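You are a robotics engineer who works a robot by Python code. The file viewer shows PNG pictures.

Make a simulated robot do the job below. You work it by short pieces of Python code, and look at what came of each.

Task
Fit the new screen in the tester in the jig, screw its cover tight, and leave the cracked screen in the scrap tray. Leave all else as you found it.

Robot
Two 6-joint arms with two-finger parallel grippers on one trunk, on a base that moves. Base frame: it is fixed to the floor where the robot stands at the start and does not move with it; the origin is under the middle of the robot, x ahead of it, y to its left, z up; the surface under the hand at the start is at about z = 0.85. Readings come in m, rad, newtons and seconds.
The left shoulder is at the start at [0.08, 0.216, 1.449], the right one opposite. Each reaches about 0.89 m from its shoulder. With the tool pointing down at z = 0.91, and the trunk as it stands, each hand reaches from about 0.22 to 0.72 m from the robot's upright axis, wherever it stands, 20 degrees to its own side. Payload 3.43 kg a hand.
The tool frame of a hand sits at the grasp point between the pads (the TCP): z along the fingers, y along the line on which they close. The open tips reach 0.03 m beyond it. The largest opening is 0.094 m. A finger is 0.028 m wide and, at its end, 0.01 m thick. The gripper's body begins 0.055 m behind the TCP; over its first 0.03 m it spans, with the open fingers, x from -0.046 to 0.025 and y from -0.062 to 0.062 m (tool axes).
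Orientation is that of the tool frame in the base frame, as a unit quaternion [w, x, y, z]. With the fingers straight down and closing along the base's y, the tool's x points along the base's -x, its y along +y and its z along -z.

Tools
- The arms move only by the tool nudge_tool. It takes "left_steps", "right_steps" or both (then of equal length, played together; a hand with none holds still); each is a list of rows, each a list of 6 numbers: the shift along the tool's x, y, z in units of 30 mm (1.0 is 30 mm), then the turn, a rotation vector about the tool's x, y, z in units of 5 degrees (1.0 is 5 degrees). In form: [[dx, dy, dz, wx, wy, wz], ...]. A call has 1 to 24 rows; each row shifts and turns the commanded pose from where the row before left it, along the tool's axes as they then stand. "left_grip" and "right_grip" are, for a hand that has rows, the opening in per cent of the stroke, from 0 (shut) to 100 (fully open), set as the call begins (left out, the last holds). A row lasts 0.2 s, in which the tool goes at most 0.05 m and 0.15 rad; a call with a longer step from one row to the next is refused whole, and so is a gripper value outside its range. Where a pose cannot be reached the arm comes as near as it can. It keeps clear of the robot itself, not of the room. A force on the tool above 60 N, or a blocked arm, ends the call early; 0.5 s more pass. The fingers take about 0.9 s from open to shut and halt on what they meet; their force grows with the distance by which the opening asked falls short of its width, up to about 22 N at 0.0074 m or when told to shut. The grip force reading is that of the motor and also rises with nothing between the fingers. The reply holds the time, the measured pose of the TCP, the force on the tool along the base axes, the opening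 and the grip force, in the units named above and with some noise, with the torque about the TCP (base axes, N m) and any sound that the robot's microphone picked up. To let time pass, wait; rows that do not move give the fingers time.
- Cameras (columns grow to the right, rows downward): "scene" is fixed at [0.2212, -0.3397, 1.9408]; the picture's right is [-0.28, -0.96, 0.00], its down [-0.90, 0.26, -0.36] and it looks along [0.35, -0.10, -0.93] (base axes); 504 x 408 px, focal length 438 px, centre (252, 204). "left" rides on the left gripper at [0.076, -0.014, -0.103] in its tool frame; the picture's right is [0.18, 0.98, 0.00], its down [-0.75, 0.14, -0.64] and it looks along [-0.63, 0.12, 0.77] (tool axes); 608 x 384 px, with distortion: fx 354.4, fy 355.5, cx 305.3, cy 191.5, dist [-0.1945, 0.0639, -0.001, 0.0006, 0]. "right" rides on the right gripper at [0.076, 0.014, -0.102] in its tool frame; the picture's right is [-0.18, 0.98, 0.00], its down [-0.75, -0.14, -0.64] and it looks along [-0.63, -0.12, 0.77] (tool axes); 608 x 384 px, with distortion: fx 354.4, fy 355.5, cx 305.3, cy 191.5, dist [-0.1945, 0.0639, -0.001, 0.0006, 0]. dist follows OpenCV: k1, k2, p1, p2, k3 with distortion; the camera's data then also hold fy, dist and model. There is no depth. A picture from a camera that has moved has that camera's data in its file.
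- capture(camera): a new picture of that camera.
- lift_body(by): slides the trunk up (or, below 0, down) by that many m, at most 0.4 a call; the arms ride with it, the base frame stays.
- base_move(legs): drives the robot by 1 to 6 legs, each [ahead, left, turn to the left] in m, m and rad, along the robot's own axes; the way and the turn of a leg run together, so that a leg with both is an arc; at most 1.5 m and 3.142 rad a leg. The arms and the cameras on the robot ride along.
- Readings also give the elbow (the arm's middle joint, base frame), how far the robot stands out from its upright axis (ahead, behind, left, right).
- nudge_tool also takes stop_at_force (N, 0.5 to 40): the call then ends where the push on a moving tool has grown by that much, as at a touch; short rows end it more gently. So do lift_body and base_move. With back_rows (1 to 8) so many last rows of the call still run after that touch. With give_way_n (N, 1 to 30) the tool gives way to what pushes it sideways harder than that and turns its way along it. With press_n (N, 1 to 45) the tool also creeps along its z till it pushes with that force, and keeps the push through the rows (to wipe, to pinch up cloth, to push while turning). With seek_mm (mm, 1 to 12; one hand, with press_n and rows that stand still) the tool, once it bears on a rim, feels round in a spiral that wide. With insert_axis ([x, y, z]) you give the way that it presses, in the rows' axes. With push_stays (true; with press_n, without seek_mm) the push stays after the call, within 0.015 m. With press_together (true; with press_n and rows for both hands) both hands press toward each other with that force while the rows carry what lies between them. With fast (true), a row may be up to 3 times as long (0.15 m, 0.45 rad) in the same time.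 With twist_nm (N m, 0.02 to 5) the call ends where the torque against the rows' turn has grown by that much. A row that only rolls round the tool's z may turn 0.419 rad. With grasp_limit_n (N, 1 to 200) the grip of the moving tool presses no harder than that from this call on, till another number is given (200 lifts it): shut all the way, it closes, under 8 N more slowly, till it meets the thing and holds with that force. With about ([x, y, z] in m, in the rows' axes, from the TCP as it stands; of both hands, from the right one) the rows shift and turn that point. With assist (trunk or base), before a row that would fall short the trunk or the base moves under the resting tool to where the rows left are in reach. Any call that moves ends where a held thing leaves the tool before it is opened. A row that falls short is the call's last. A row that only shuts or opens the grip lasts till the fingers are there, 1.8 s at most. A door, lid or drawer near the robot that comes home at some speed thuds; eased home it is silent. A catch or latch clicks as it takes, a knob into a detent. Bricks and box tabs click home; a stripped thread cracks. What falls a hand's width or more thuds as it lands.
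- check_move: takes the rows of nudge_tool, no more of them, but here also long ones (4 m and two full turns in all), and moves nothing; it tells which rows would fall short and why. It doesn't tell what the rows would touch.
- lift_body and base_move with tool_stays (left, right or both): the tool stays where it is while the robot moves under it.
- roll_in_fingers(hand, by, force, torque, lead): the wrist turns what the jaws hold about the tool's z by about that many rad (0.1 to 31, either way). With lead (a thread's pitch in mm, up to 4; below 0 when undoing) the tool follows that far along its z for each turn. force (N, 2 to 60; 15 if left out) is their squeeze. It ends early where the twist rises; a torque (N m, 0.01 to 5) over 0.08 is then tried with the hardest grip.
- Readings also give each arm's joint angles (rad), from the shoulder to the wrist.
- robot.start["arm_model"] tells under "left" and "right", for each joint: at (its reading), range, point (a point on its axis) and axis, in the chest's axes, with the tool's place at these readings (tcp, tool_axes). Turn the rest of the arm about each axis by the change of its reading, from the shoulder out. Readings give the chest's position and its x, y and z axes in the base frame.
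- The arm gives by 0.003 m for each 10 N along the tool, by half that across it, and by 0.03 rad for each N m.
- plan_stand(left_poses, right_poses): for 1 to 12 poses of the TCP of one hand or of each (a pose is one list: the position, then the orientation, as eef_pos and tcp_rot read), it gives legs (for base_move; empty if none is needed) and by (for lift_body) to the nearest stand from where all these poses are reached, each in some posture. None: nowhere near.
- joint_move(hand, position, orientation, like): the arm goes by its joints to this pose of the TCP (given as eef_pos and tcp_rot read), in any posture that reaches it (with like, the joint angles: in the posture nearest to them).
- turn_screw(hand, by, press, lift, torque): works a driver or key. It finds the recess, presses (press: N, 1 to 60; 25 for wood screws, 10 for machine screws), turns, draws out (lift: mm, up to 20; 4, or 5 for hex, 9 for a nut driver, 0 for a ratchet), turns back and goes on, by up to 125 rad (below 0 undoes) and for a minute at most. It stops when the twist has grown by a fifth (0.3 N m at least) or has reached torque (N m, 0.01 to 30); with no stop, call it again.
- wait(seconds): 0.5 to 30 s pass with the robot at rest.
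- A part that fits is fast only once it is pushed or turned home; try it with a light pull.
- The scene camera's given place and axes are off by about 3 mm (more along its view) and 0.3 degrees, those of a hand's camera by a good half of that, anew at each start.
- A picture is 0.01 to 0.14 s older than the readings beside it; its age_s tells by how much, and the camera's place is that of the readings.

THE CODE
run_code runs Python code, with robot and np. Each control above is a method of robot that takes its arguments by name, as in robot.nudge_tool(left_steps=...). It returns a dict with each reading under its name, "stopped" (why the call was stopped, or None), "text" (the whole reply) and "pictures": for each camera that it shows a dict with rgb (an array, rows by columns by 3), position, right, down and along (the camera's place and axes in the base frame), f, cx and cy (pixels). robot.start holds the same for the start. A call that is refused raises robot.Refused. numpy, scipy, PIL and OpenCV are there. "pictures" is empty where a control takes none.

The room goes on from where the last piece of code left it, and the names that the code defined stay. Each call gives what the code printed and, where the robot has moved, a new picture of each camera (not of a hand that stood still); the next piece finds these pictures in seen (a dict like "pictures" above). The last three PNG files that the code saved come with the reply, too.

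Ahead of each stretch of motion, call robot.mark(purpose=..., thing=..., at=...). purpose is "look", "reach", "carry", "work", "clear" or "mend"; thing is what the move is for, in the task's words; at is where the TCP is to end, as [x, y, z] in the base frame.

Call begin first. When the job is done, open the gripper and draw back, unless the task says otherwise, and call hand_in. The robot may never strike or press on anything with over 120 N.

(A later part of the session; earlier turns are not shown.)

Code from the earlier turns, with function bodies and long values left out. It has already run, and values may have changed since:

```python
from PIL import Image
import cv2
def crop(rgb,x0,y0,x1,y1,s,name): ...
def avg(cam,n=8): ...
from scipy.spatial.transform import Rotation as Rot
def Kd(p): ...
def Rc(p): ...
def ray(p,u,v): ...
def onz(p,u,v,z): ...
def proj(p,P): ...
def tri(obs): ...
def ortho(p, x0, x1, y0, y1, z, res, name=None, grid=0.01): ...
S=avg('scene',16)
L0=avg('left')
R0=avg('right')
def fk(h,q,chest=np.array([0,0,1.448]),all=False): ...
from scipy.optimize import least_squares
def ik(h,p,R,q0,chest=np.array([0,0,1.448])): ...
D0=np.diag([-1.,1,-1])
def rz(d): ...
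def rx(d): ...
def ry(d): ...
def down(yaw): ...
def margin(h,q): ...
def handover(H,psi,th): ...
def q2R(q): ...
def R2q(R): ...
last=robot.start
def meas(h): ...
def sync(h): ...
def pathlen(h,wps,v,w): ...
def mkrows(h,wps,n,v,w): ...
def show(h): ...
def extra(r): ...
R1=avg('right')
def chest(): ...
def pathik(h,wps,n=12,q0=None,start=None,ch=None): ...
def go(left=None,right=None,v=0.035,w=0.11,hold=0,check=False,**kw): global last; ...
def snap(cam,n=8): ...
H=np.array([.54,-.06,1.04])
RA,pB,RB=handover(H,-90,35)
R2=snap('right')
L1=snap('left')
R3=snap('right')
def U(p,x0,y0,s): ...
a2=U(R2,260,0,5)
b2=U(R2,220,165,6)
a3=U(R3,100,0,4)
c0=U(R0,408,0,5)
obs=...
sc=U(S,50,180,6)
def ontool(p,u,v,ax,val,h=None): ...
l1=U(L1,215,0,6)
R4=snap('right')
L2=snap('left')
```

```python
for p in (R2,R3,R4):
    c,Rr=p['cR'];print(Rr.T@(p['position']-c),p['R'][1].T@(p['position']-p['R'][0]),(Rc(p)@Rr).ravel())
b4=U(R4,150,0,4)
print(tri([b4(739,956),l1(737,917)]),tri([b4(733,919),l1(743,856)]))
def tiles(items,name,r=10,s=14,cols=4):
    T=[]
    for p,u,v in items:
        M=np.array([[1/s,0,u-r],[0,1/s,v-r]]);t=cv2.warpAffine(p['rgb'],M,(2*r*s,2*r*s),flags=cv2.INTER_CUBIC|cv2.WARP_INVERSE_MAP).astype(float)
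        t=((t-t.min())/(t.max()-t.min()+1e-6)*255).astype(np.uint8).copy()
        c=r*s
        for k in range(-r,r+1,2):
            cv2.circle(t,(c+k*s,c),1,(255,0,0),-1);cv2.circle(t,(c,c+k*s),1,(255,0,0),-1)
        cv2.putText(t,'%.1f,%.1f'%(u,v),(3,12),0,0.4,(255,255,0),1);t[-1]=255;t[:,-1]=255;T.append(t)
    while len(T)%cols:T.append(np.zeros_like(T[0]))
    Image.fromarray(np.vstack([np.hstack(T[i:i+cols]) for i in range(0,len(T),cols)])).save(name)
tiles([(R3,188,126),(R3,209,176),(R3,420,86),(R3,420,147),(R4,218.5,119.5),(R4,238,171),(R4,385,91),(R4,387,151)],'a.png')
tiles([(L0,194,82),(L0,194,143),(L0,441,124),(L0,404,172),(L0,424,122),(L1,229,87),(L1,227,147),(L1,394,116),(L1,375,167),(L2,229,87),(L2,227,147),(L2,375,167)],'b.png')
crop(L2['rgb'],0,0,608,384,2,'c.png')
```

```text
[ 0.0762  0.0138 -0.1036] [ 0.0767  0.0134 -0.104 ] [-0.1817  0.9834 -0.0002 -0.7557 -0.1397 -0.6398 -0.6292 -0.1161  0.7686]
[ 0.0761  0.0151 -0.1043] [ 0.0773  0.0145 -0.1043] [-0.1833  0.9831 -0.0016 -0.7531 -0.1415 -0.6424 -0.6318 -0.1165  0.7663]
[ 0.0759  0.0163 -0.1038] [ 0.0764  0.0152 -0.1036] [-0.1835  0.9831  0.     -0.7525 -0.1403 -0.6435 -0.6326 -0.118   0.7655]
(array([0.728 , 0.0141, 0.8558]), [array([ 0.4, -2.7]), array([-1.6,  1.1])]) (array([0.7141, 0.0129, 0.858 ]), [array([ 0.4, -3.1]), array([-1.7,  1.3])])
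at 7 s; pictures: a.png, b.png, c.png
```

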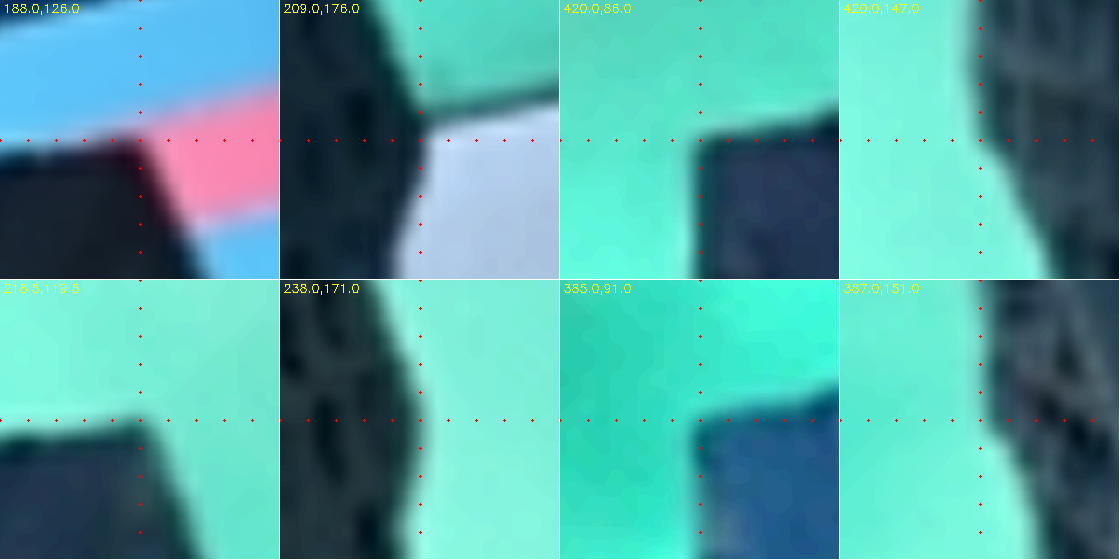

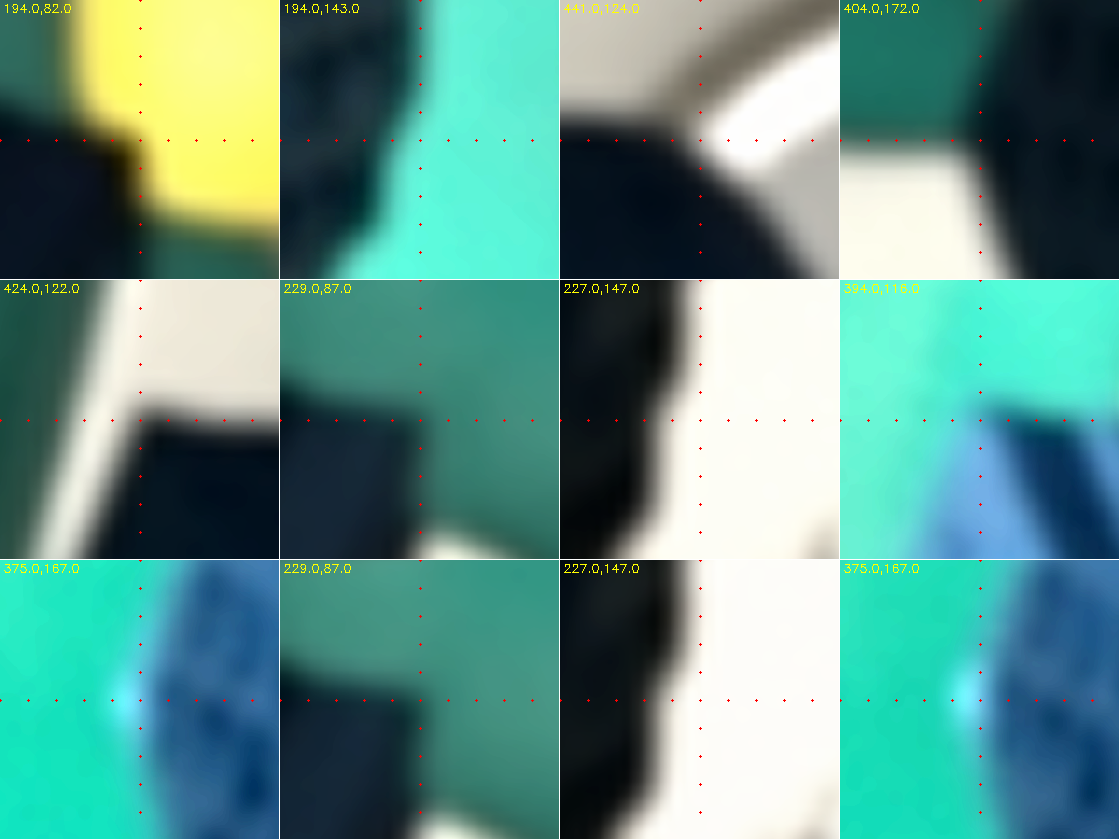

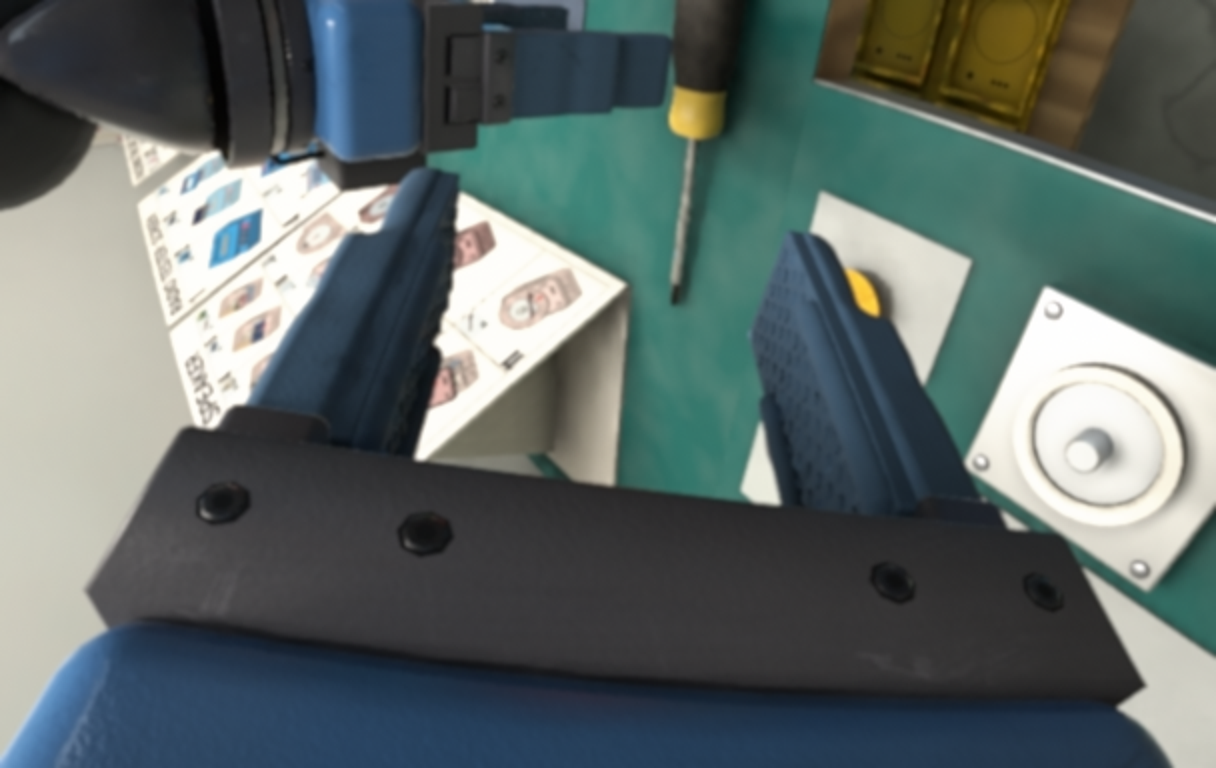

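```python
FC={'right':[(.094,1,-1,187.9,125.6),(.094,-1,-1,209.6,175.6),(.094,1,1,419.6,86.0),(.094,-1,1,419.8,146.5),(.066,1,-1,218.9,119.3),(.066,-1,-1,238.3,170.5),(.066,1,1,384.6,91.1),(.066,-1,1,387.3,151)],
'left':[(.094,1,-1,194.0,81.5),(.094,-1,1,402.8,172),(.094,1,1,424.0,121.2),(.066,1,-1,229.3,86.3),(.066,1,1,394.0,115.2),(.066,-1,1,374.7,167)]}
for p in (R0,R1): p['cam']='right'
R0['R']=(np.array(robot.start['right_eef_pos']),q2R(robot.start['right_tcp_rot']));L0['cam']='left';L0['L']=(np.array(robot.start['left_eef_pos']),q2R(robot.start['left_tcp_rot']))
HE={}
for h,vs,k in(('right',[R0,R2,R3,R4],'R'),('left',[L0,L1,L2],'L')):
    t=np.mean([p[k][1].T@(p['position']-p[k][0]) for p in vs],0);Rm=Rot.from_matrix([Rc(p)@p[k][1] for p in vs]).mean().as_matrix();HE[h]=(t,Rm);print(h,t,Rm.ravel())
def mkcam(base,pos,Rm):
    p=dict(base);p['position']=pos;p['right'],p['down'],p['along']=Rm;return p
for h in FC:
    def f(x):
        c=mkcam(R0,x[:3],Rot.from_rotvec(x[5:8]).as_matrix()@HE[h][1])
        return np.r_[np.concatenate([proj(c,[sx*x[3],sy*(w/2+x[4]),0.03])[0]-[u,v] for w,sx,sy,u,v in FC[h]])/.3,x[5:8]/.004]
    s=least_squares(f,np.r_[HE[h][0],.014,0,0,0,0]);print(h,s.x,np.round(s.fun,1),np.sqrt(np.diag(np.linalg.inv(s.jac.T@s.jac))))
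```

```text
right [ 0.0763  0.0141 -0.104 ] [-0.1846  0.9828  0.0002 -0.7535 -0.1414 -0.642  -0.631  -0.1187  0.7667]
left [ 0.0759 -0.0135 -0.1026] [ 0.1848  0.9828  0.0014 -0.7542  0.1427 -0.641  -0.6301  0.1174  0.7676]
right [ 0.0748  0.015  -0.0976  0.0137  0.0005  0.0024  0.0052  0.0086] [-0.4 -2.7  0.4  1.7  1.   2.3 -0.9 -2.6 -0.1 -1.6  0.1  4.2 -1.1  1.7  0.8 -3.   0.6  1.3  2.2] [0.0007 0.0005 0.0009 0.0001 0.0003 0.0037 0.0033 0.0013]
left [ 0.074  -0.0147 -0.1016  0.0136  0.0012 -0.0009 -0.0008 -0.0006] [ 1.  -0.3 -0.3 -0.7  1.4  0.4 -1.   0.5 -0.6 -0.2 -0.5  0.4 -0.2 -0.2 -0.2] [0.0008 0.0006 0.0011 0.0001 0.0003 0.0038 0.0036 0.0017]
at 7 s; pictures: none, as the robot has not moved
```

```python
S['cam']='scene'
def refine_blob(p,u,v,r=5,dark=True):
    g=p['rgb'].astype(float).mean(2)
    for it in range(3):
        ui,vi=int(round(u)),int(round(v));t=g[vi-r:vi+r+1,ui-r:ui+r+1]
        bg=np.median(np.r_[t[0],t[-1],t[:,0],t[:,-1]]);w=(bg-t) if dark else (t-bg);w=np.clip(w-0.3*w.max(),0,0.4*w.max())
        Y,X=np.mgrid[vi-r:vi+r+1,ui-r:ui+r+1];u,v=(w*X).sum()/w.sum(),(w*Y).sum()/w.sum()
    return (p,u,v)
obs['holeR']=[refine_blob(*o,r=7) for o in obs['holeR'][:2]]+[refine_blob(*c0(839,899)),refine_blob(R4,52,169,7),refine_blob(*l1(258,113),r=3),sc(609,288)]
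obs['holeL']=[refine_blob(*a3(750,812),r=7),refine_blob(R4,90,159,7),refine_blob(*l1(337,137),r=3),refine_blob(L0,36.3,65,6),sc(530,319)]
obs['matNL']=[a3(845,618),(R4,108,99),(L0,246/4-.5,93/4-.5),l1(476,3),sc(505,418)]
obs['matFL']=[a3(910,862),(R4,151,178),(L0,333/4-.5,378/4-.5),l1(449,320),sc(456,286)]
obs['tipb']=[b4(733,919),l1(743,856),(L0,160+345/6-.5,991/6-.5)]
obs['plateFL']=[a3(852,437),(R4,87,40),sc(503,511)]
obs['plateFR']=[a2(241,709),c0(558,633),sc(799,387)]
obs['board']=[(R4,285.5,250.5),l1(600,857),sc(215,168)]
its=[o for k in('matNL','matFL','plateFL','plateFR','board','holeL') for o in obs[k] if o[0] is not S]
tiles(its,'a.png',r=8,s=14,cols=6)
def BA(obs,verbose=True,zfix={},rel=None):
    views=[]
    for o in obs.values():
        for p,_,_ in o:
            if not any(p is q for q in views): views.append(p)
    names=list(obs);X0=np.array([tri(obs[k])[0] for k in names]);nv=len(views)
    vi=lambda p:[i for i,q in enumerate(views) if q is p][0]
    oi=[[(vi(p),u,v) for p,u,v in obs[k]] for k in names]
    ci={'right':0,'left':1,'scene':2}
    def cams(x):
        out=[]
        for i,p in enumerate(views):
            e=x[6*ci[p['cam']]:][:6];n=x[20+6*i:][:6]
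            out.append(mkcam(p,p['position']+Rc(p).T@e[:3]+n[:3],Rot.from_rotvec(e[3:]+n[3:]).as_matrix()@Rc(p)))
        return out
    def f(x):
        C=cams(x);X=x[20+6*nv:].reshape(-1,3);r=[]
        for j,o in enumerate(oi):
            for i,u,v in o: r.append((proj(C[i],X[j])[0]-[u,v])/0.4)
        for h in FC:
            e=x[6*ci[h]:][:6];c=mkcam(R0,HE[h][0]+HE[h][1].T@e[:3],Rot.from_rotvec(e[3:]).as_matrix()@HE[h][1])
            for w,sx,sy,u,v in FC[h]: r.append((proj(c,[sx*x[18],sy*(w/2+x[19]),0.03])[0]-[u,v])/[0.6,0.7 if sx>0 else 1.5])
        r+=[x[:12]/np.tile([.002,.002,.004,.004,.004,.004],2),x[12:18]/[.003,.003,.008,.006,.006,.006],x[20:20+6*nv]/np.tile([.0005]*3+[.0015]*3,nv)]
        for k,z in zfix.items(): r.append([(X[names.index(k),2]-z)/.0004])
        return np.concatenate(r)
    s=least_squares(f,np.r_[np.zeros(18),.0137,.001,np.zeros(6*nv),X0.ravel()],x_scale=1e-3,loss='soft_l1',max_nfev=30)
    x=s.x;C=cams(x);X=dict(zip(names,x[20+6*nv:].reshape(-1,3)))
    global CE;CE={h:x[6*i:6*i+6] for h,i in ci.items()}
    for p,c in zip(views,C): p['ba']=(c['position'],Rc(c))
    if verbose:
        print(CE,x[18:20])
        for k,o in zip(names,oi): print(k,X[k],[tuple(np.round(proj(C[i],X[k])[0]-[u,v],1).tolist()) for i,u,v in o])
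    return X
def cal(p):
    if 'ba' in p: return mkcam(p,*p['ba'])
    e=CE[p['cam']];return mkcam(p,p['position']+Rc(p).T@e[:3],Rot.from_rotvec(e[3:]).as_matrix()@Rc(p))
X=BA(obs)
```

```text
{'right': array([ 0.0003, -0.002 ,  0.0047, -0.0025,  0.0012,  0.0015]), 'left': array([-0.0016,  0.0004,  0.0028, -0.001 , -0.0016, -0.0012]), 'scene': array([ 0.0011, -0.0002, -0.0021, -0.0019, -0.0015,  0.0011])} [0.0136 0.0009]
screwR [ 0.517  -0.2365  0.9074] [(0.0, -0.5), (-0.0, 0.2), (-0.0, 0.2)]
screwL [ 0.5066 -0.1608  0.9079] [(0.0, 0.3), (-0.0, -0.3)]
winNR [ 0.5042 -0.2271  0.904 ] [(-0.0, -0.1), (0.0, 0.1)]
winNL [ 0.497  -0.1731  0.9039] [(-0.0, -0.1), (0.0, 0.1)]
winFR [ 0.5267 -0.2241  0.9039] [(-0.0, -0.2), (0.0, 0.2)]
covFR [ 0.5451 -0.2388  0.9039] [(0.1, 0.4), (-0.1, -0.1), (-0.1, -0.2)]
covNL [ 0.4784 -0.1583  0.9028] [(0.0, -0.0), (0.0, 0.0)]
crack [ 0.5116 -0.1976  0.9015] [(0.0, 0.1), (-0.0, -0.1)]
pinkA [ 0.5334 -0.2301  0.9043] [(0.0, 0.1), (-0.0, -0.1)]
pinkB [ 0.5384 -0.2295  0.9046] [(-0.2, 0.0), (0.1, 0.0), (0.1, -0.1)]
holeR [ 0.6326 -0.1902  0.8644] [(0.0, 0.2), (0.0, -0.1), (0.1, 0.0), (0.0, -0.0), (0.1, -0.1), (0.4, -0.1)]
scrNL [ 0.6252 -0.2169  0.8615] [(0.3, -0.0), (-0.2, 0.1), (-0.1, -0.0)]
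scrFL [ 0.652  -0.2114  0.8617] [(-0.0, -0.3), (0.0, 0.3)]
blkbot [ 0.6226 -0.2055  0.8514] [(-0.0, 0.1), (0.0, -0.3), (0.0, 0.3)]
blktop [ 0.6227 -0.2055  0.8638] [(-0.1, -0.3), (0.0, 0.2), (0.0, 0.1)]
holeL [ 0.6276 -0.1543  0.8647] [(0.1, -0.1), (-0.1, 0.0), (0.1, -0.1), (-0.0, 0.3), (0.2, 0.1)]
matNL [ 0.5923 -0.132   0.8498] [(-0.1, -0.1), (-0.0, 0.4), (0.0, -0.3), (0.0, 0.1), (-0.3, 0.3)]
matFL [ 0.6583 -0.1232  0.8499] [(-0.1, -0.1), (0.1, -0.1), (0.1, 0.1), (-0.4, -0.2), (0.0, -0.3)]
tipb [0.7137 0.012  0.8567] [(0.0, -0.2), (-0.3, 0.2), (-0.0, -0.0)]
plateFL [ 0.5515 -0.1272  0.8551] [(0.1, 0.2), (0.0, -0.2), (0.6, -0.3)]
plateFR [ 0.5693 -0.2568  0.8558] [(-0.0, 0.2), (-0.0, -0.2), (-0.3, 0.2)]
board [ 0.74   -0.0291  0.8544] [(-0.2, 0.1), (0.3, -0.1), (-0.7, 0.0)]
at 7 s; pictures: a.png
```

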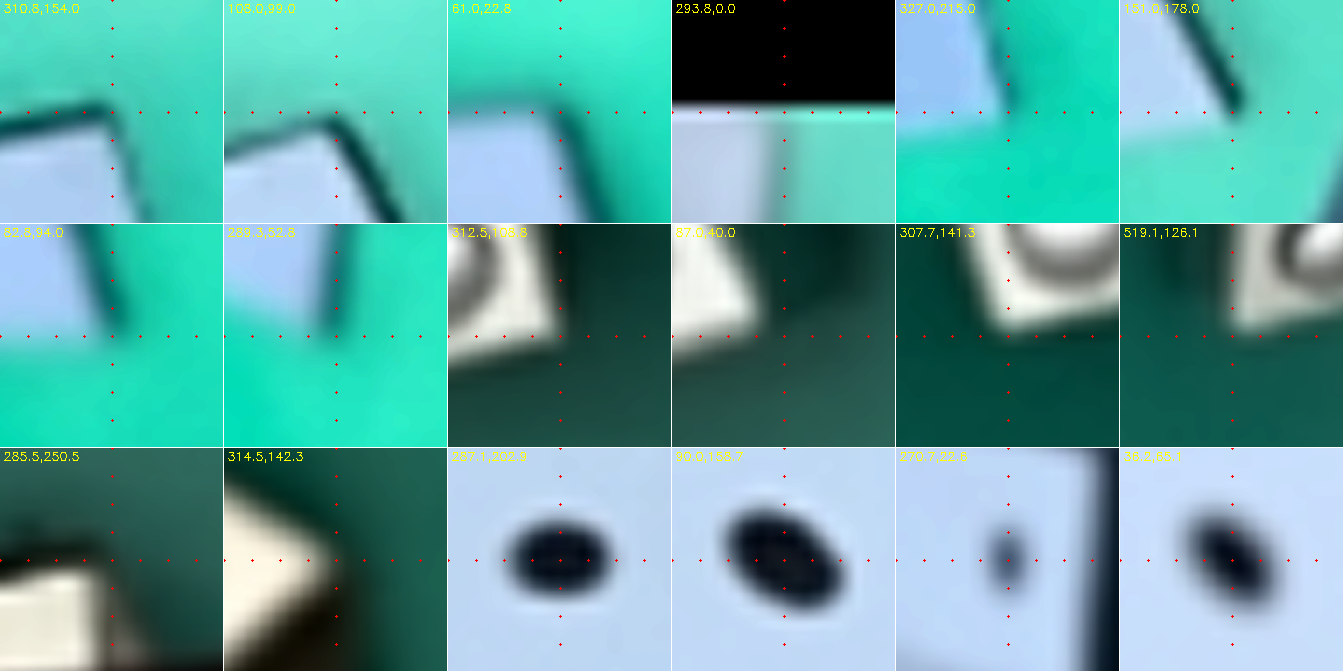

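```python
def fitline(items,P0,d0):
    # items: (cam,u,v) on the line's image
    e1=np.cross(d0,[0.3,0.5,0.81]);e1/=np.linalg.norm(e1);e2=np.cross(d0,e1)
    def g(x):
        d=d0+x[2]*e1+x[3]*e2;return P0+x[0]*e1+x[1]*e2,d/np.linalg.norm(d)
    rs=[(c['position'],ray(c,u,v)) for c,u,v in items]
    def f(x):
        P,d=g(x);return [np.dot(o-P,np.cross(r,d))/np.linalg.norm(np.cross(r,d)) for o,r in rs]
    s=least_squares(f,np.zeros(4));return *g(s.x),s.fun
def C_(o): return (cal(o[0]),o[1],o[2])
P,d,res=fitline([C_(o) for o in obs['tipb']+[b4(664,590),l1(793,430),(L0,160+288/6-.5,540/6-.5)]],X['tipb'],np.array([.99,.12,-.07]))
print(P,d,res,np.degrees(np.arctan2(d[1],d[0])),np.degrees(np.arcsin(d[2])))
def along_line(c,u,v,P,d):
    r=ray(c,u,v);t=np.linalg.lstsq(np.stack([d,-r],1),c['position']-P,rcond=None)[0];return t[0],np.linalg.norm(P+d*t[0]-c['position']-r*t[1])
for n,o in [('tip',b4(739,956)),('tip',l1(737,917)),('neck',b4(548,455)),('neck',b4(711,421)),('neck',l1(740,260)),('neck',l1(894,278)),('cap',b4(410,45)),('mid',b4(470,260)),('mid',b4(700,215)),('butt',(S,55+408/12-.5,205+998/12-.5)),('col',b4(560,520)),('col',b4(731,500))]:
    t,e=along_line(*C_(o),P,d);print(n,round(t,4),round(e,4),P+d*t)
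drvP,drvD=P,d
```

```text
[0.7137 0.0119 0.8563] [ 0.9898  0.1203 -0.0766] [ 0.      0.     -0.     -0.0001 -0.      0.0001] 6.932532416729517 -4.395662868416024
tip 0.0128 0.0004 [0.7263 0.0134 0.8553]
tip 0.0135 0.0003 [0.727  0.0135 0.8552]
neck -0.1116 0.0124 [ 0.6032 -0.0016  0.8648]
neck -0.1113 0.012 [ 0.6036 -0.0015  0.8648]
neck -0.1127 0.0119 [ 0.6022 -0.0017  0.8649]
neck -0.1124 0.0139 [ 0.6024 -0.0017  0.8649]
cap -0.173 0.016 [ 0.5424 -0.009   0.8695]
mid -0.1439 0.0159 [ 0.5713 -0.0055  0.8673]
mid -0.1428 0.0153 [ 0.5723 -0.0053  0.8672]
butt -0.1958 0.0014 [ 0.5199 -0.0117  0.8713]
col -0.1002 0.0131 [ 0.6145 -0.0002  0.8639]
col -0.0971 0.013 [0.6176 0.0002 0.8637]
at 7 s; pictures: none, as the robot has not moved
```

```python
gp=drvP+drvD*-0.115;GP=np.array([gp[0],gp[1]-0.0008,0.8835]);GR=down(6.9)
robot.mark(purpose='reach',thing='screwdriver',at=GP.tolist())
go(right=[(GP+[0,0,.03],GR),(GP,GR)],v=0.02)
go(right=[(GP,GR)],right_grip=0)
R5=snap('right');L3=snap('left')
crop(R5['rgb'],150,0,470,270,4,'a.png')
```

```text
right p [ 0.6001 -0.0017  0.8851] err mm [0.3 1.1 1.6] rot err deg [ 0.11  0.01 -0.13] F [0.3, 0.9, 0.1] T [-0.02, -0.02, 0.02] w 0.066 gf 0.0
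right joints allow a turn about the tool's z of: [2.618, -3.142] | chest position: [0.0004, -0.0002, 1.4479]
right p [ 0.6    -0.0014  0.8852] err mm [0.2 1.4 1.7] rot err deg [0.   0.   0.21] F [1.4, -0.4, 0.3] T [-0.01, -0.02, 0.01] w 0.0305 gf 21.9
right joints allow a turn about the tool's z of: [2.618, -3.142] | chest position: [0.0004, -0.0003, 1.4479]
at 9 s; pictures: scene, right, a.png
```

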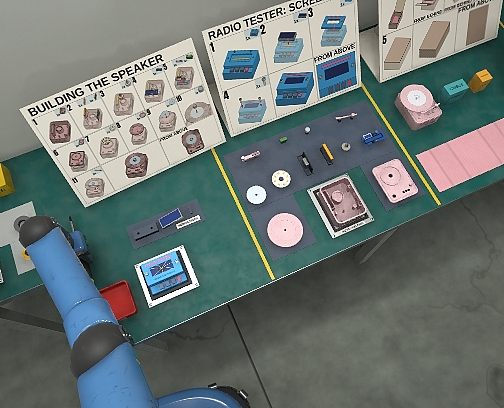

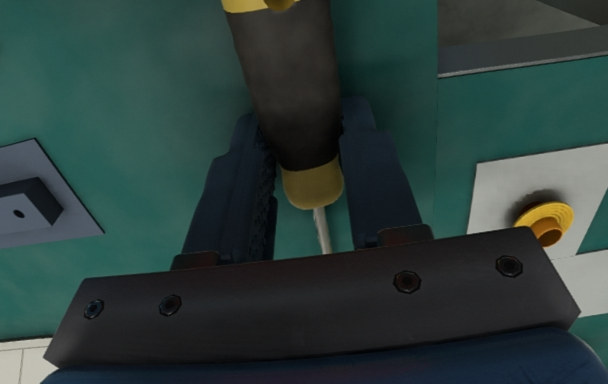

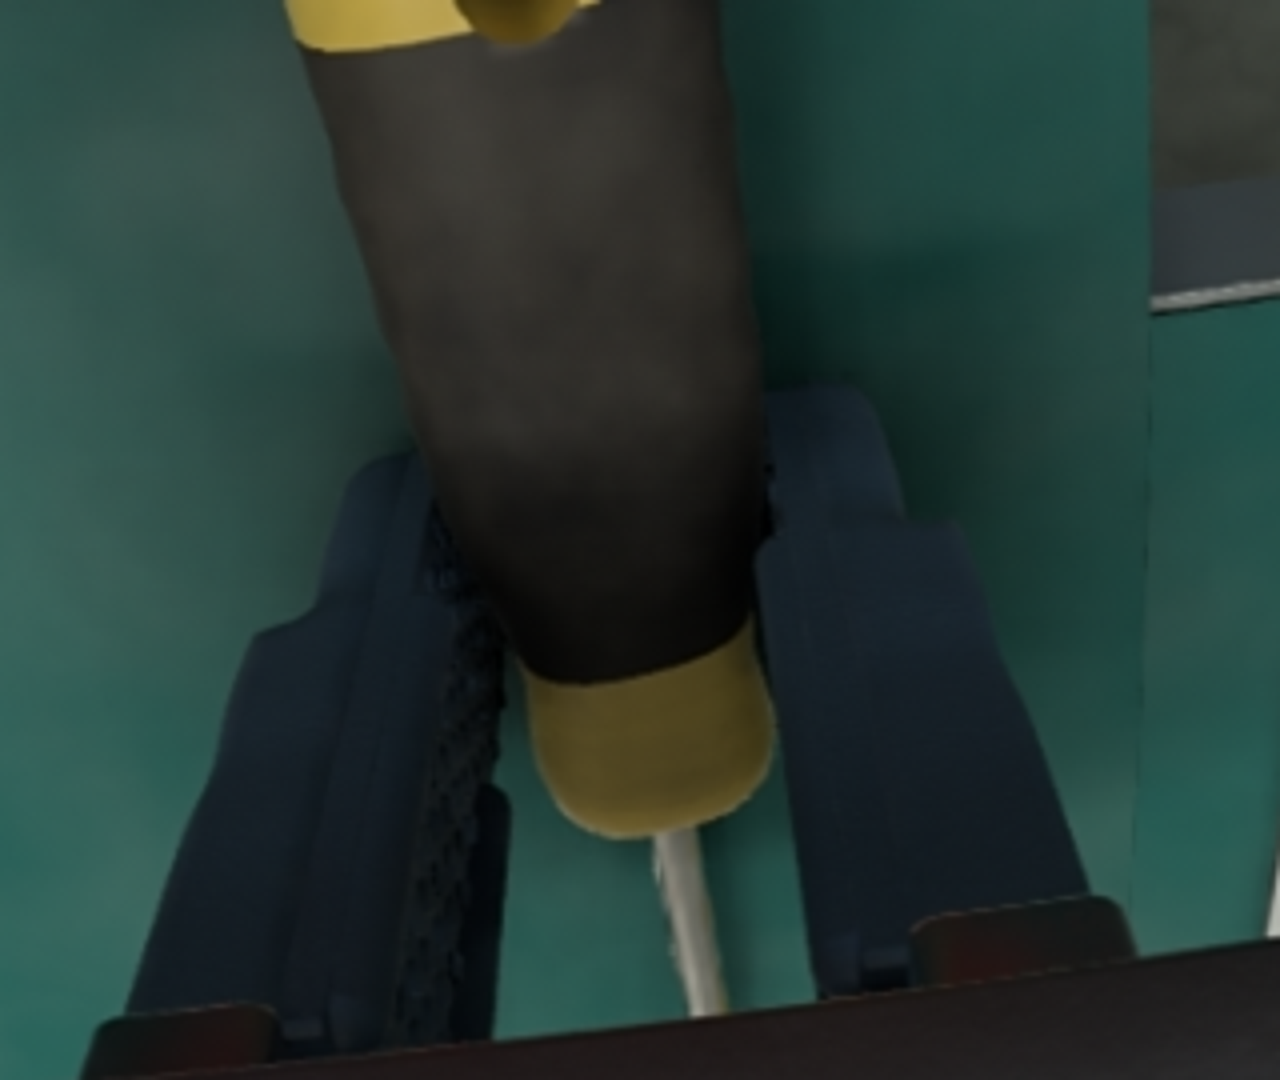

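```python
wp=[(GP+[-.003,0,.05],GR),([.585,-.02,.985],rz(-35)@ry(10)@D0),(H,RA)]
print(pathik('right',wp,20))
robot.mark(purpose='carry',thing='screwdriver',at=H.tolist())
go(right=wp,v=0.025)
R6=snap('right');L4=snap('left');S2=snap('scene')
crop(L4['rgb'],150,0,470,270,4,'a.png')
```

```text
(array([0.57, 0.44, 0.4 , 0.36, 0.32, 0.29, 0.26, 0.22, 0.19, 0.17, 0.15, 0.13, 0.12, 0.11, 0.11, 0.11, 0.12, 0.13, 0.15, 0.16]), array([-0.08,  0.34,  0.  ,  1.63,  0.64, -1.85,  1.87]))
right p [ 0.5941 -0.0058  0.945 ] err mm [ 54.1  54.2 -95. ] rot err deg [-25.59 -25.71  84.85] F [0.3, 0.4, -0.7] T [0.0, 0.05, 0.0] w 0.0001 gf 17.1
right joints allow a turn about the tool's z of: [2.443, -3.316] | chest position: [0.0008, -0.0002, 1.4479] | stopped in row 5 (right hand): the held thing left the tool; the commanded pose is now the measured one
STOPPED stopped in row 5 (right hand): the held thing left the tool; the commanded pose is now the measured one
Traceback (most recent call last):
  File "code17", line 5, in <module>
    go(right=wp,v=0.025)
    ~~^^^^^^^^^^^^^^^^^^
  File "code8", line 19, in go
    if 'stop_at_force' not in kw and 'press_n' not in kw and 'twist_nm' not in kw: raise Exception('stopped')
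                                                                                   ^^^^^^^^^^^^^^^^^^^^^^^^^^
Exception: stopped
at 10 s; pictures: scene, right
```

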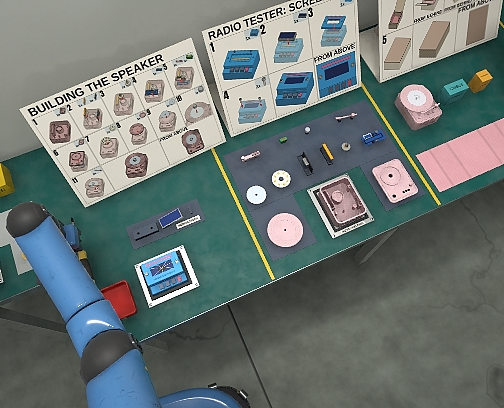

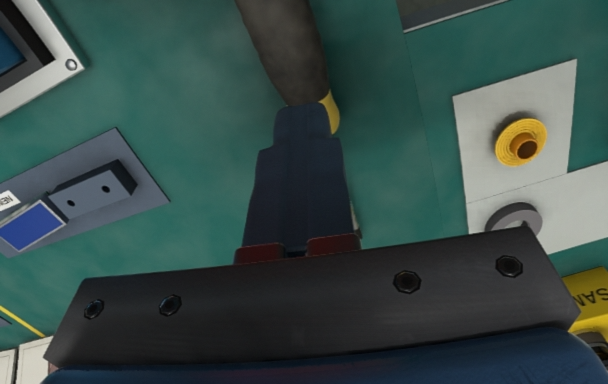

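```python
R6=snap('right');L4=snap('left');S2=snap('scene')
def gam(rgb,g=0.5): return (255*(rgb/255.)**g).astype(np.uint8)
print(last['text'])
a=np.hstack([gam(R5['rgb'])[60:280,170:440],gam(R6['rgb'])[60:280,220:380]]);crop(a,0,0,a.shape[1],a.shape[0],4,'a.png')
a=np.vstack([gam(p['rgb'],.7)[0:110,180:460] for p in (L2,L3,L4)]);crop(a,0,0,a.shape[1],a.shape[0],4,'b.png')
crop(gam(R4['rgb']),120,70,480,280,4,'c.png')
```

```text
time_s: 10.3
left_eef_pos: [0.5795, 0.1814, 1.0506]
left_tcp_rot: [0.0, 0.0, 0.886, -0.463]
left_force: [-0.8, 0.0, -0.3]
left_wrist_torque: [0.01, -0.01, 0.0]
left_gripper_width: 0.0659
left_finger_force: 0.1
left_joint angles: [0.264, 0.473, 0.0, 1.292, 0.993, -1.895, 0.014]
left_elbow: [0.272, 0.2664, 1.1418]
right_eef_pos: [0.5941, -0.0058, 0.945]
right_tcp_rot: [-0.018, 0.02, 1.0, 0.007]
right_force: [0.3, 0.4, -0.7]
right_wrist_torque: [0.0, 0.05, 0.0]
right_gripper_width: 0.0001
right_finger_force: 17.1
right_joint angles: [-0.379, 0.627, 0.0, 0.977, 0.024, -1.634, 0.421]
right_elbow: [0.3022, -0.1271, 1.1785]
right joints allow a turn about the tool's z of: [2.443, -3.316]
trunk travel left (down, up): [-0.78, 0.06]
robot x, y, heading: [-0.0011, -0.0002, -0.001]
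stands out: [0.653, 0.332, 0.407, 0.306]
chest position: [0.0008, -0.0002, 1.4479]
chest axes: [[1.0, 0.0, -0.0006], [0.0, 1.0, -0.0001], [0.0006, 0.0001, 1.0]]
stopped in row 5 (right hand): the held thing left the tool; the commanded pose is now the measured one
at 10 s; pictures: a.png, b.png, c.png
```

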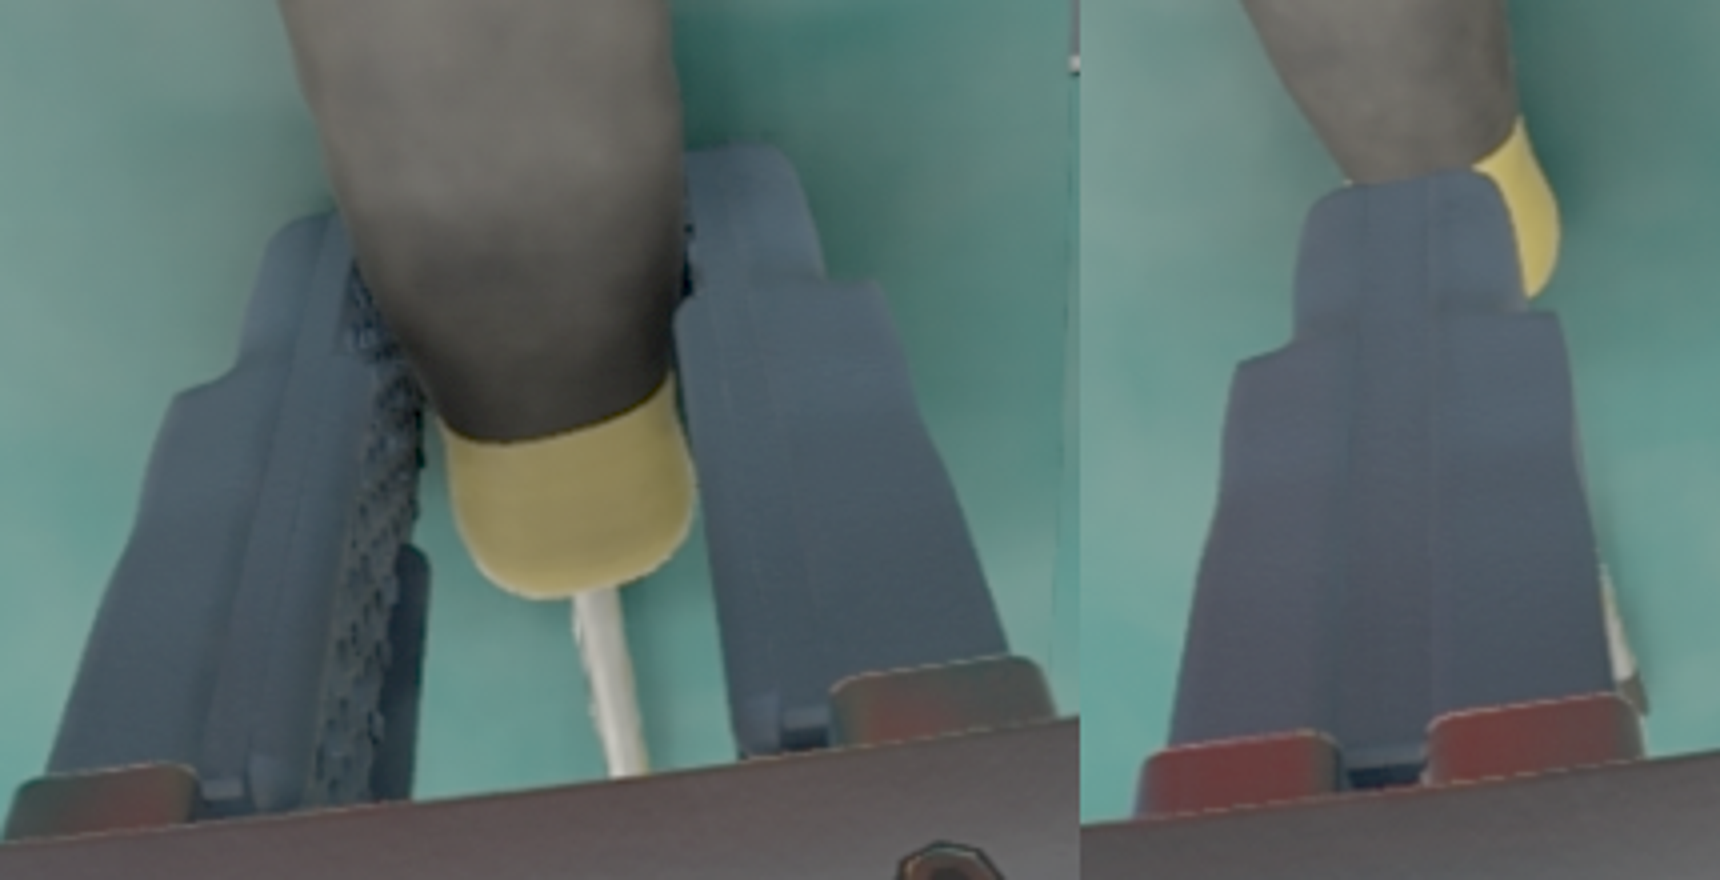

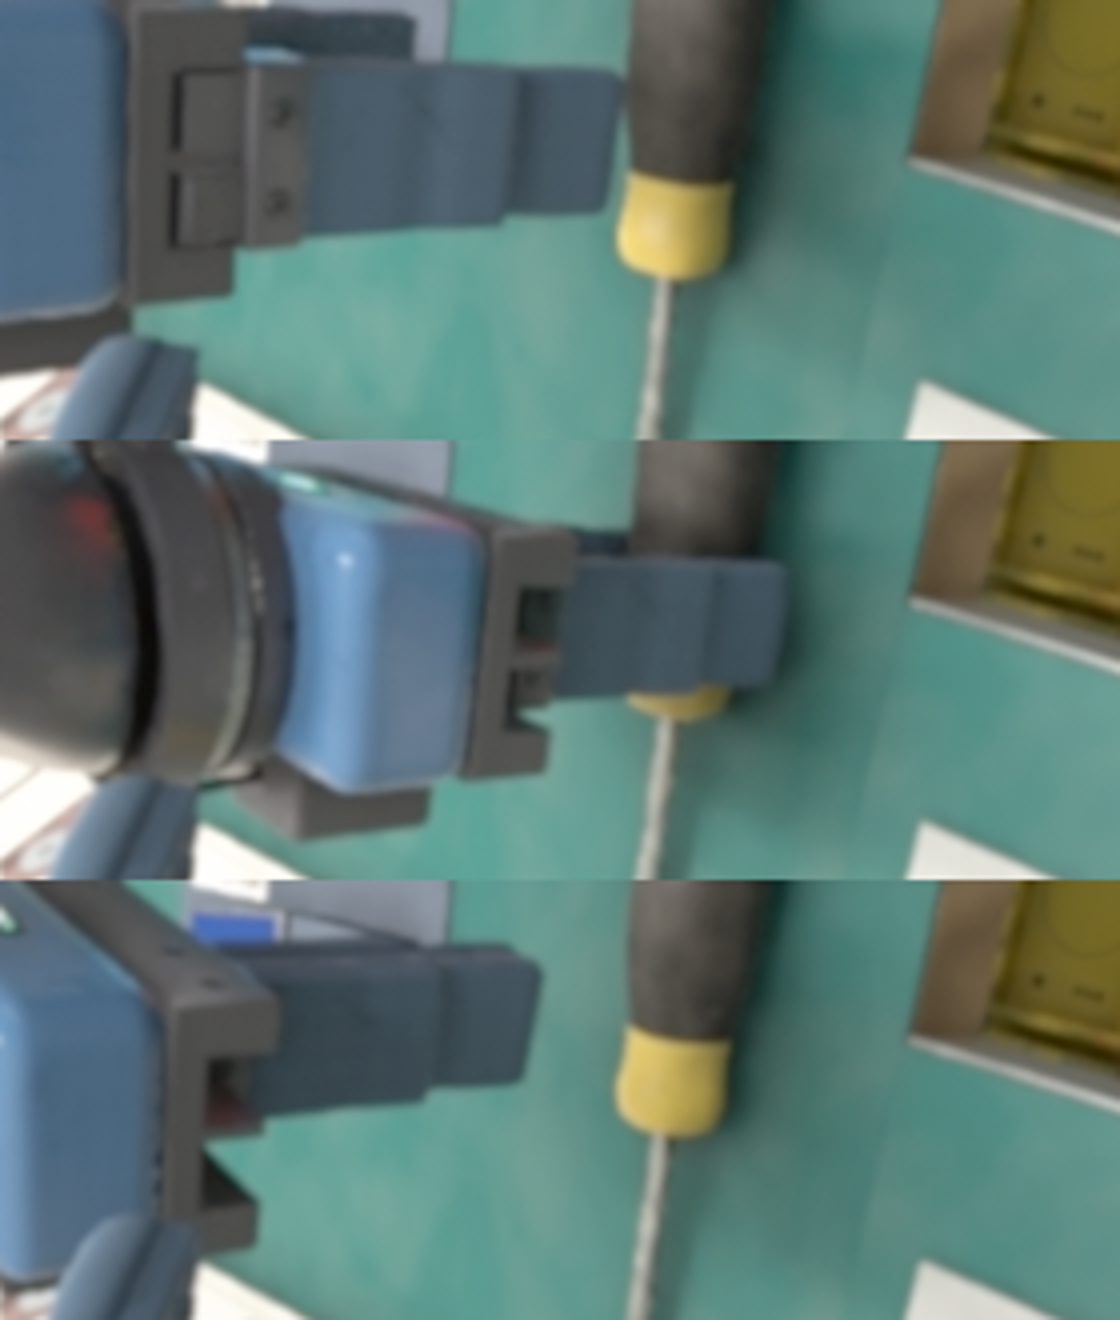

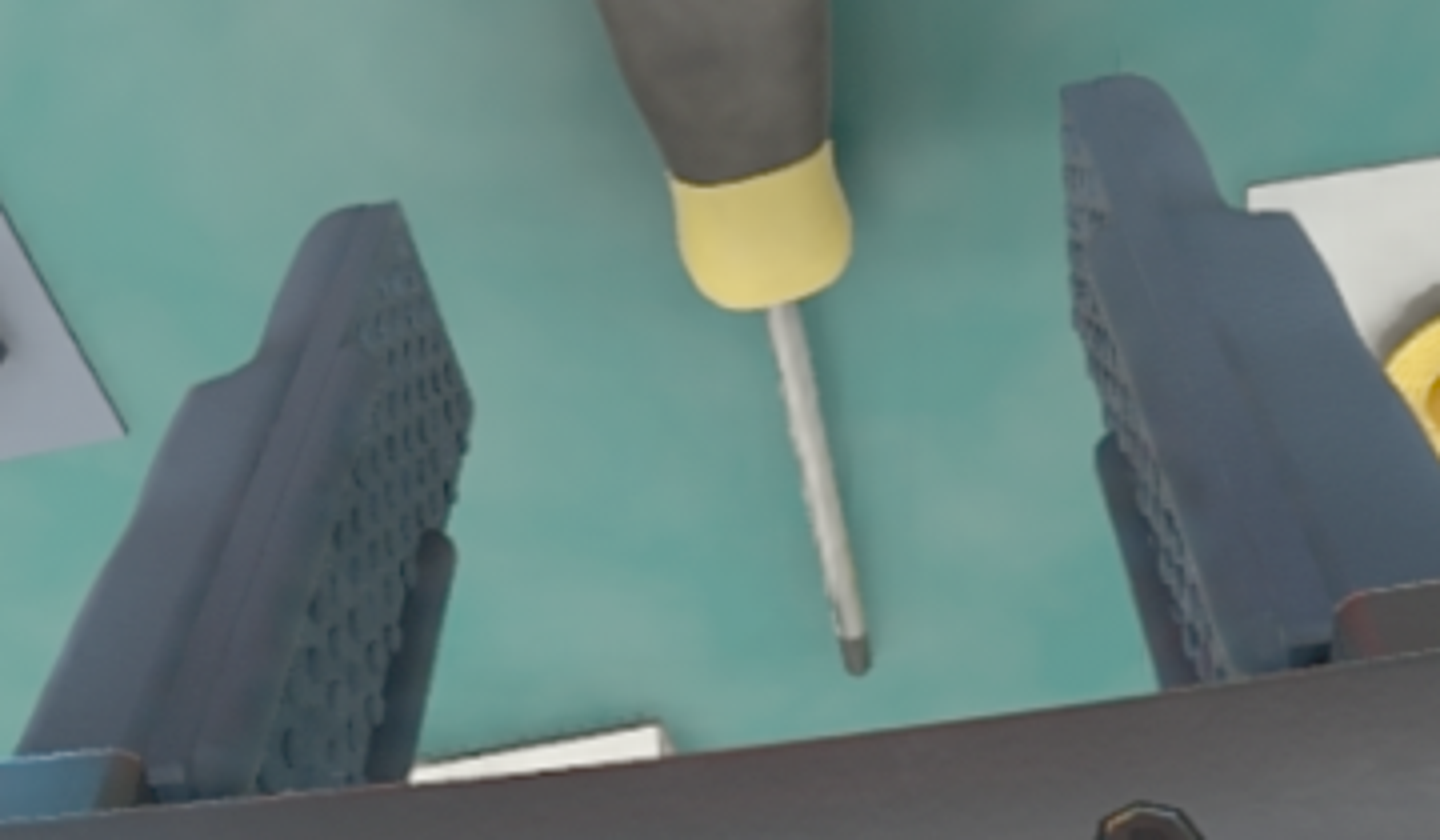

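```python
l4=lambda a,b:(L4,180+a/4-.5,(b-880)/4-.5); r6=lambda a,b:(R6,220+(a-1080)/4-.5,60+b/4-.5)
def off(o,P,d):
    c,u,v=C_(o);r=ray(c,u,v);n=np.cross(r,d);n/=np.linalg.norm(n);return round(along_line(c,u,v,P,d)[0],4),round(float(np.dot(c['position']-P,n)),4)
for o in [l4(627,1026),l4(731,1038),l4(657,1145),l4(641,1310),l1(740,260),l1(894,278),r6(1343,181),r6(1519,114),b4(548,455),b4(711,421)]: print(off(o,drvP,drvD))
tiles([(L1,337.3,152.3),(L4,337.3,152.3),(L3,337.3,152.3),(R6,298,104.5)],'a.png')
c=cal(L3);t,R=R5['R']
for uv in [(180+785/4,(580-440)/4),(180+775/4,(680-440)/4)]:
    o=R.T@(c['position']-t);r=R.T@ray(c,*uv);print(o+r*(0.022-o[1])/r[1])
```

```text
(np.float64(-0.1189), 0.0132)
(np.float64(-0.1186), -0.0128)
(np.float64(-0.0894), 0.0026)
(np.float64(-0.0432), 0.002)
(np.float64(-0.1127), 0.0119)
(np.float64(-0.1124), -0.0139)
(np.float64(-0.1179), 0.0157)
(np.float64(-0.1171), -0.0099)
(np.float64(-0.1116), 0.0124)
(np.float64(-0.1113), -0.012)
[0.0113 0.022  0.0331]
[-0.0135  0.022   0.0365]
at 10 s; pictures: a.png
```

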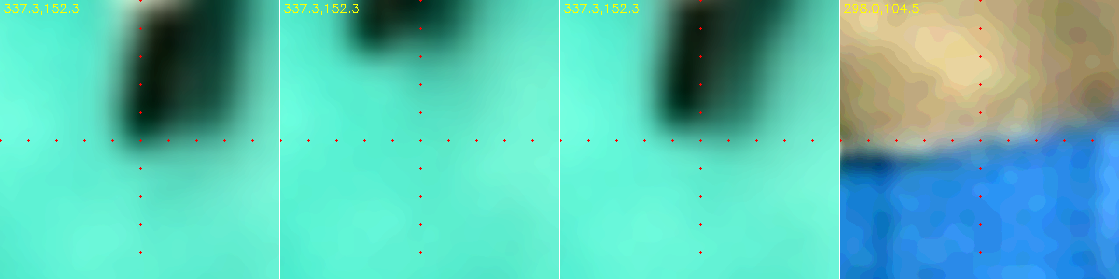

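```python
gp=drvP+drvD*-0.1425;GP=np.array([gp[0],gp[1]-0.0025,0.8825]);print(GP)
robot.mark(purpose='mend',thing='screwdriver',at=GP.tolist())
go(right=[(GP+[0,0,.04],GR)],v=0.01,right_grip=60)
go(right=[(GP,GR)],v=0.015)
R7=snap('right')
go(right=[(GP,GR)],right_grip=0)
R8=snap('right');L5=snap('left')
go(right=[(GP+[0,0,.025],GR)],v=0.006)
R9=snap('right');L6=snap('left')
a=np.hstack([gam(p['rgb'],.7)[0:270,190:410] for p in (R7,R8,R9)]);crop(a,0,0,a.shape[1],a.shape[0],2,'a.png')
a=np.hstack([gam(p['rgb'],.7)[0:170,220:400] for p in (L5,L6)]);crop(a,0,0,a.shape[1],a.shape[0],4,'b.png')
```

```text
[ 0.5726 -0.0078  0.8825]
right p [ 0.5722 -0.0071  0.9252] err mm [-0.4  0.7  2.7] rot err deg [-0.22 -0.13 -0.13] F [-0.3, 0.2, 0.5] T [-0.01, 0.05, -0.06] w 0.0568 gf 0.0
right joints allow a turn about the tool's z of: [2.618, -3.142] | chest position: [0.0003, -0.0002, 1.4479]
right p [ 0.573  -0.0078  0.8833] err mm [ 0.4 -0.   0.8] rot err deg [-0.22 -0.13 -0.13] F [-0.6, -0.1, 0.5] T [0.03, 0.03, -0.02] w 0.0568 gf 0.0
right joints allow a turn about the tool's z of: [2.618, -3.142] | chest position: [0.0003, -0.0002, 1.4479]
right p [ 0.573  -0.0071  0.8832] err mm [0.4 0.7 0.7] rot err deg [-0.22 -0.13 -0.13] F [1.8, -1.1, 0.9] T [-0.04, -0.01, -0.02] w 0.0329 gf 22.0
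right joints allow a turn about the tool's z of: [2.618, -3.142] | chest position: [0.0004, -0.0003, 1.4479]
right p [ 0.5719 -0.0075  0.9085] err mm [-0.7  0.3  1. ] rot err deg [-0.23 -0.01 -0.13] F [0.1, -0.9, -0.2] T [0.0, 0.03, 0.0] w 0.0329 gf 22.1
right joints allow a turn about the tool's z of: [2.618, -3.142] | chest position: [0.0004, -0.0002, 1.4479]
at 16 s; pictures: scene, right, a.png, b.png
```

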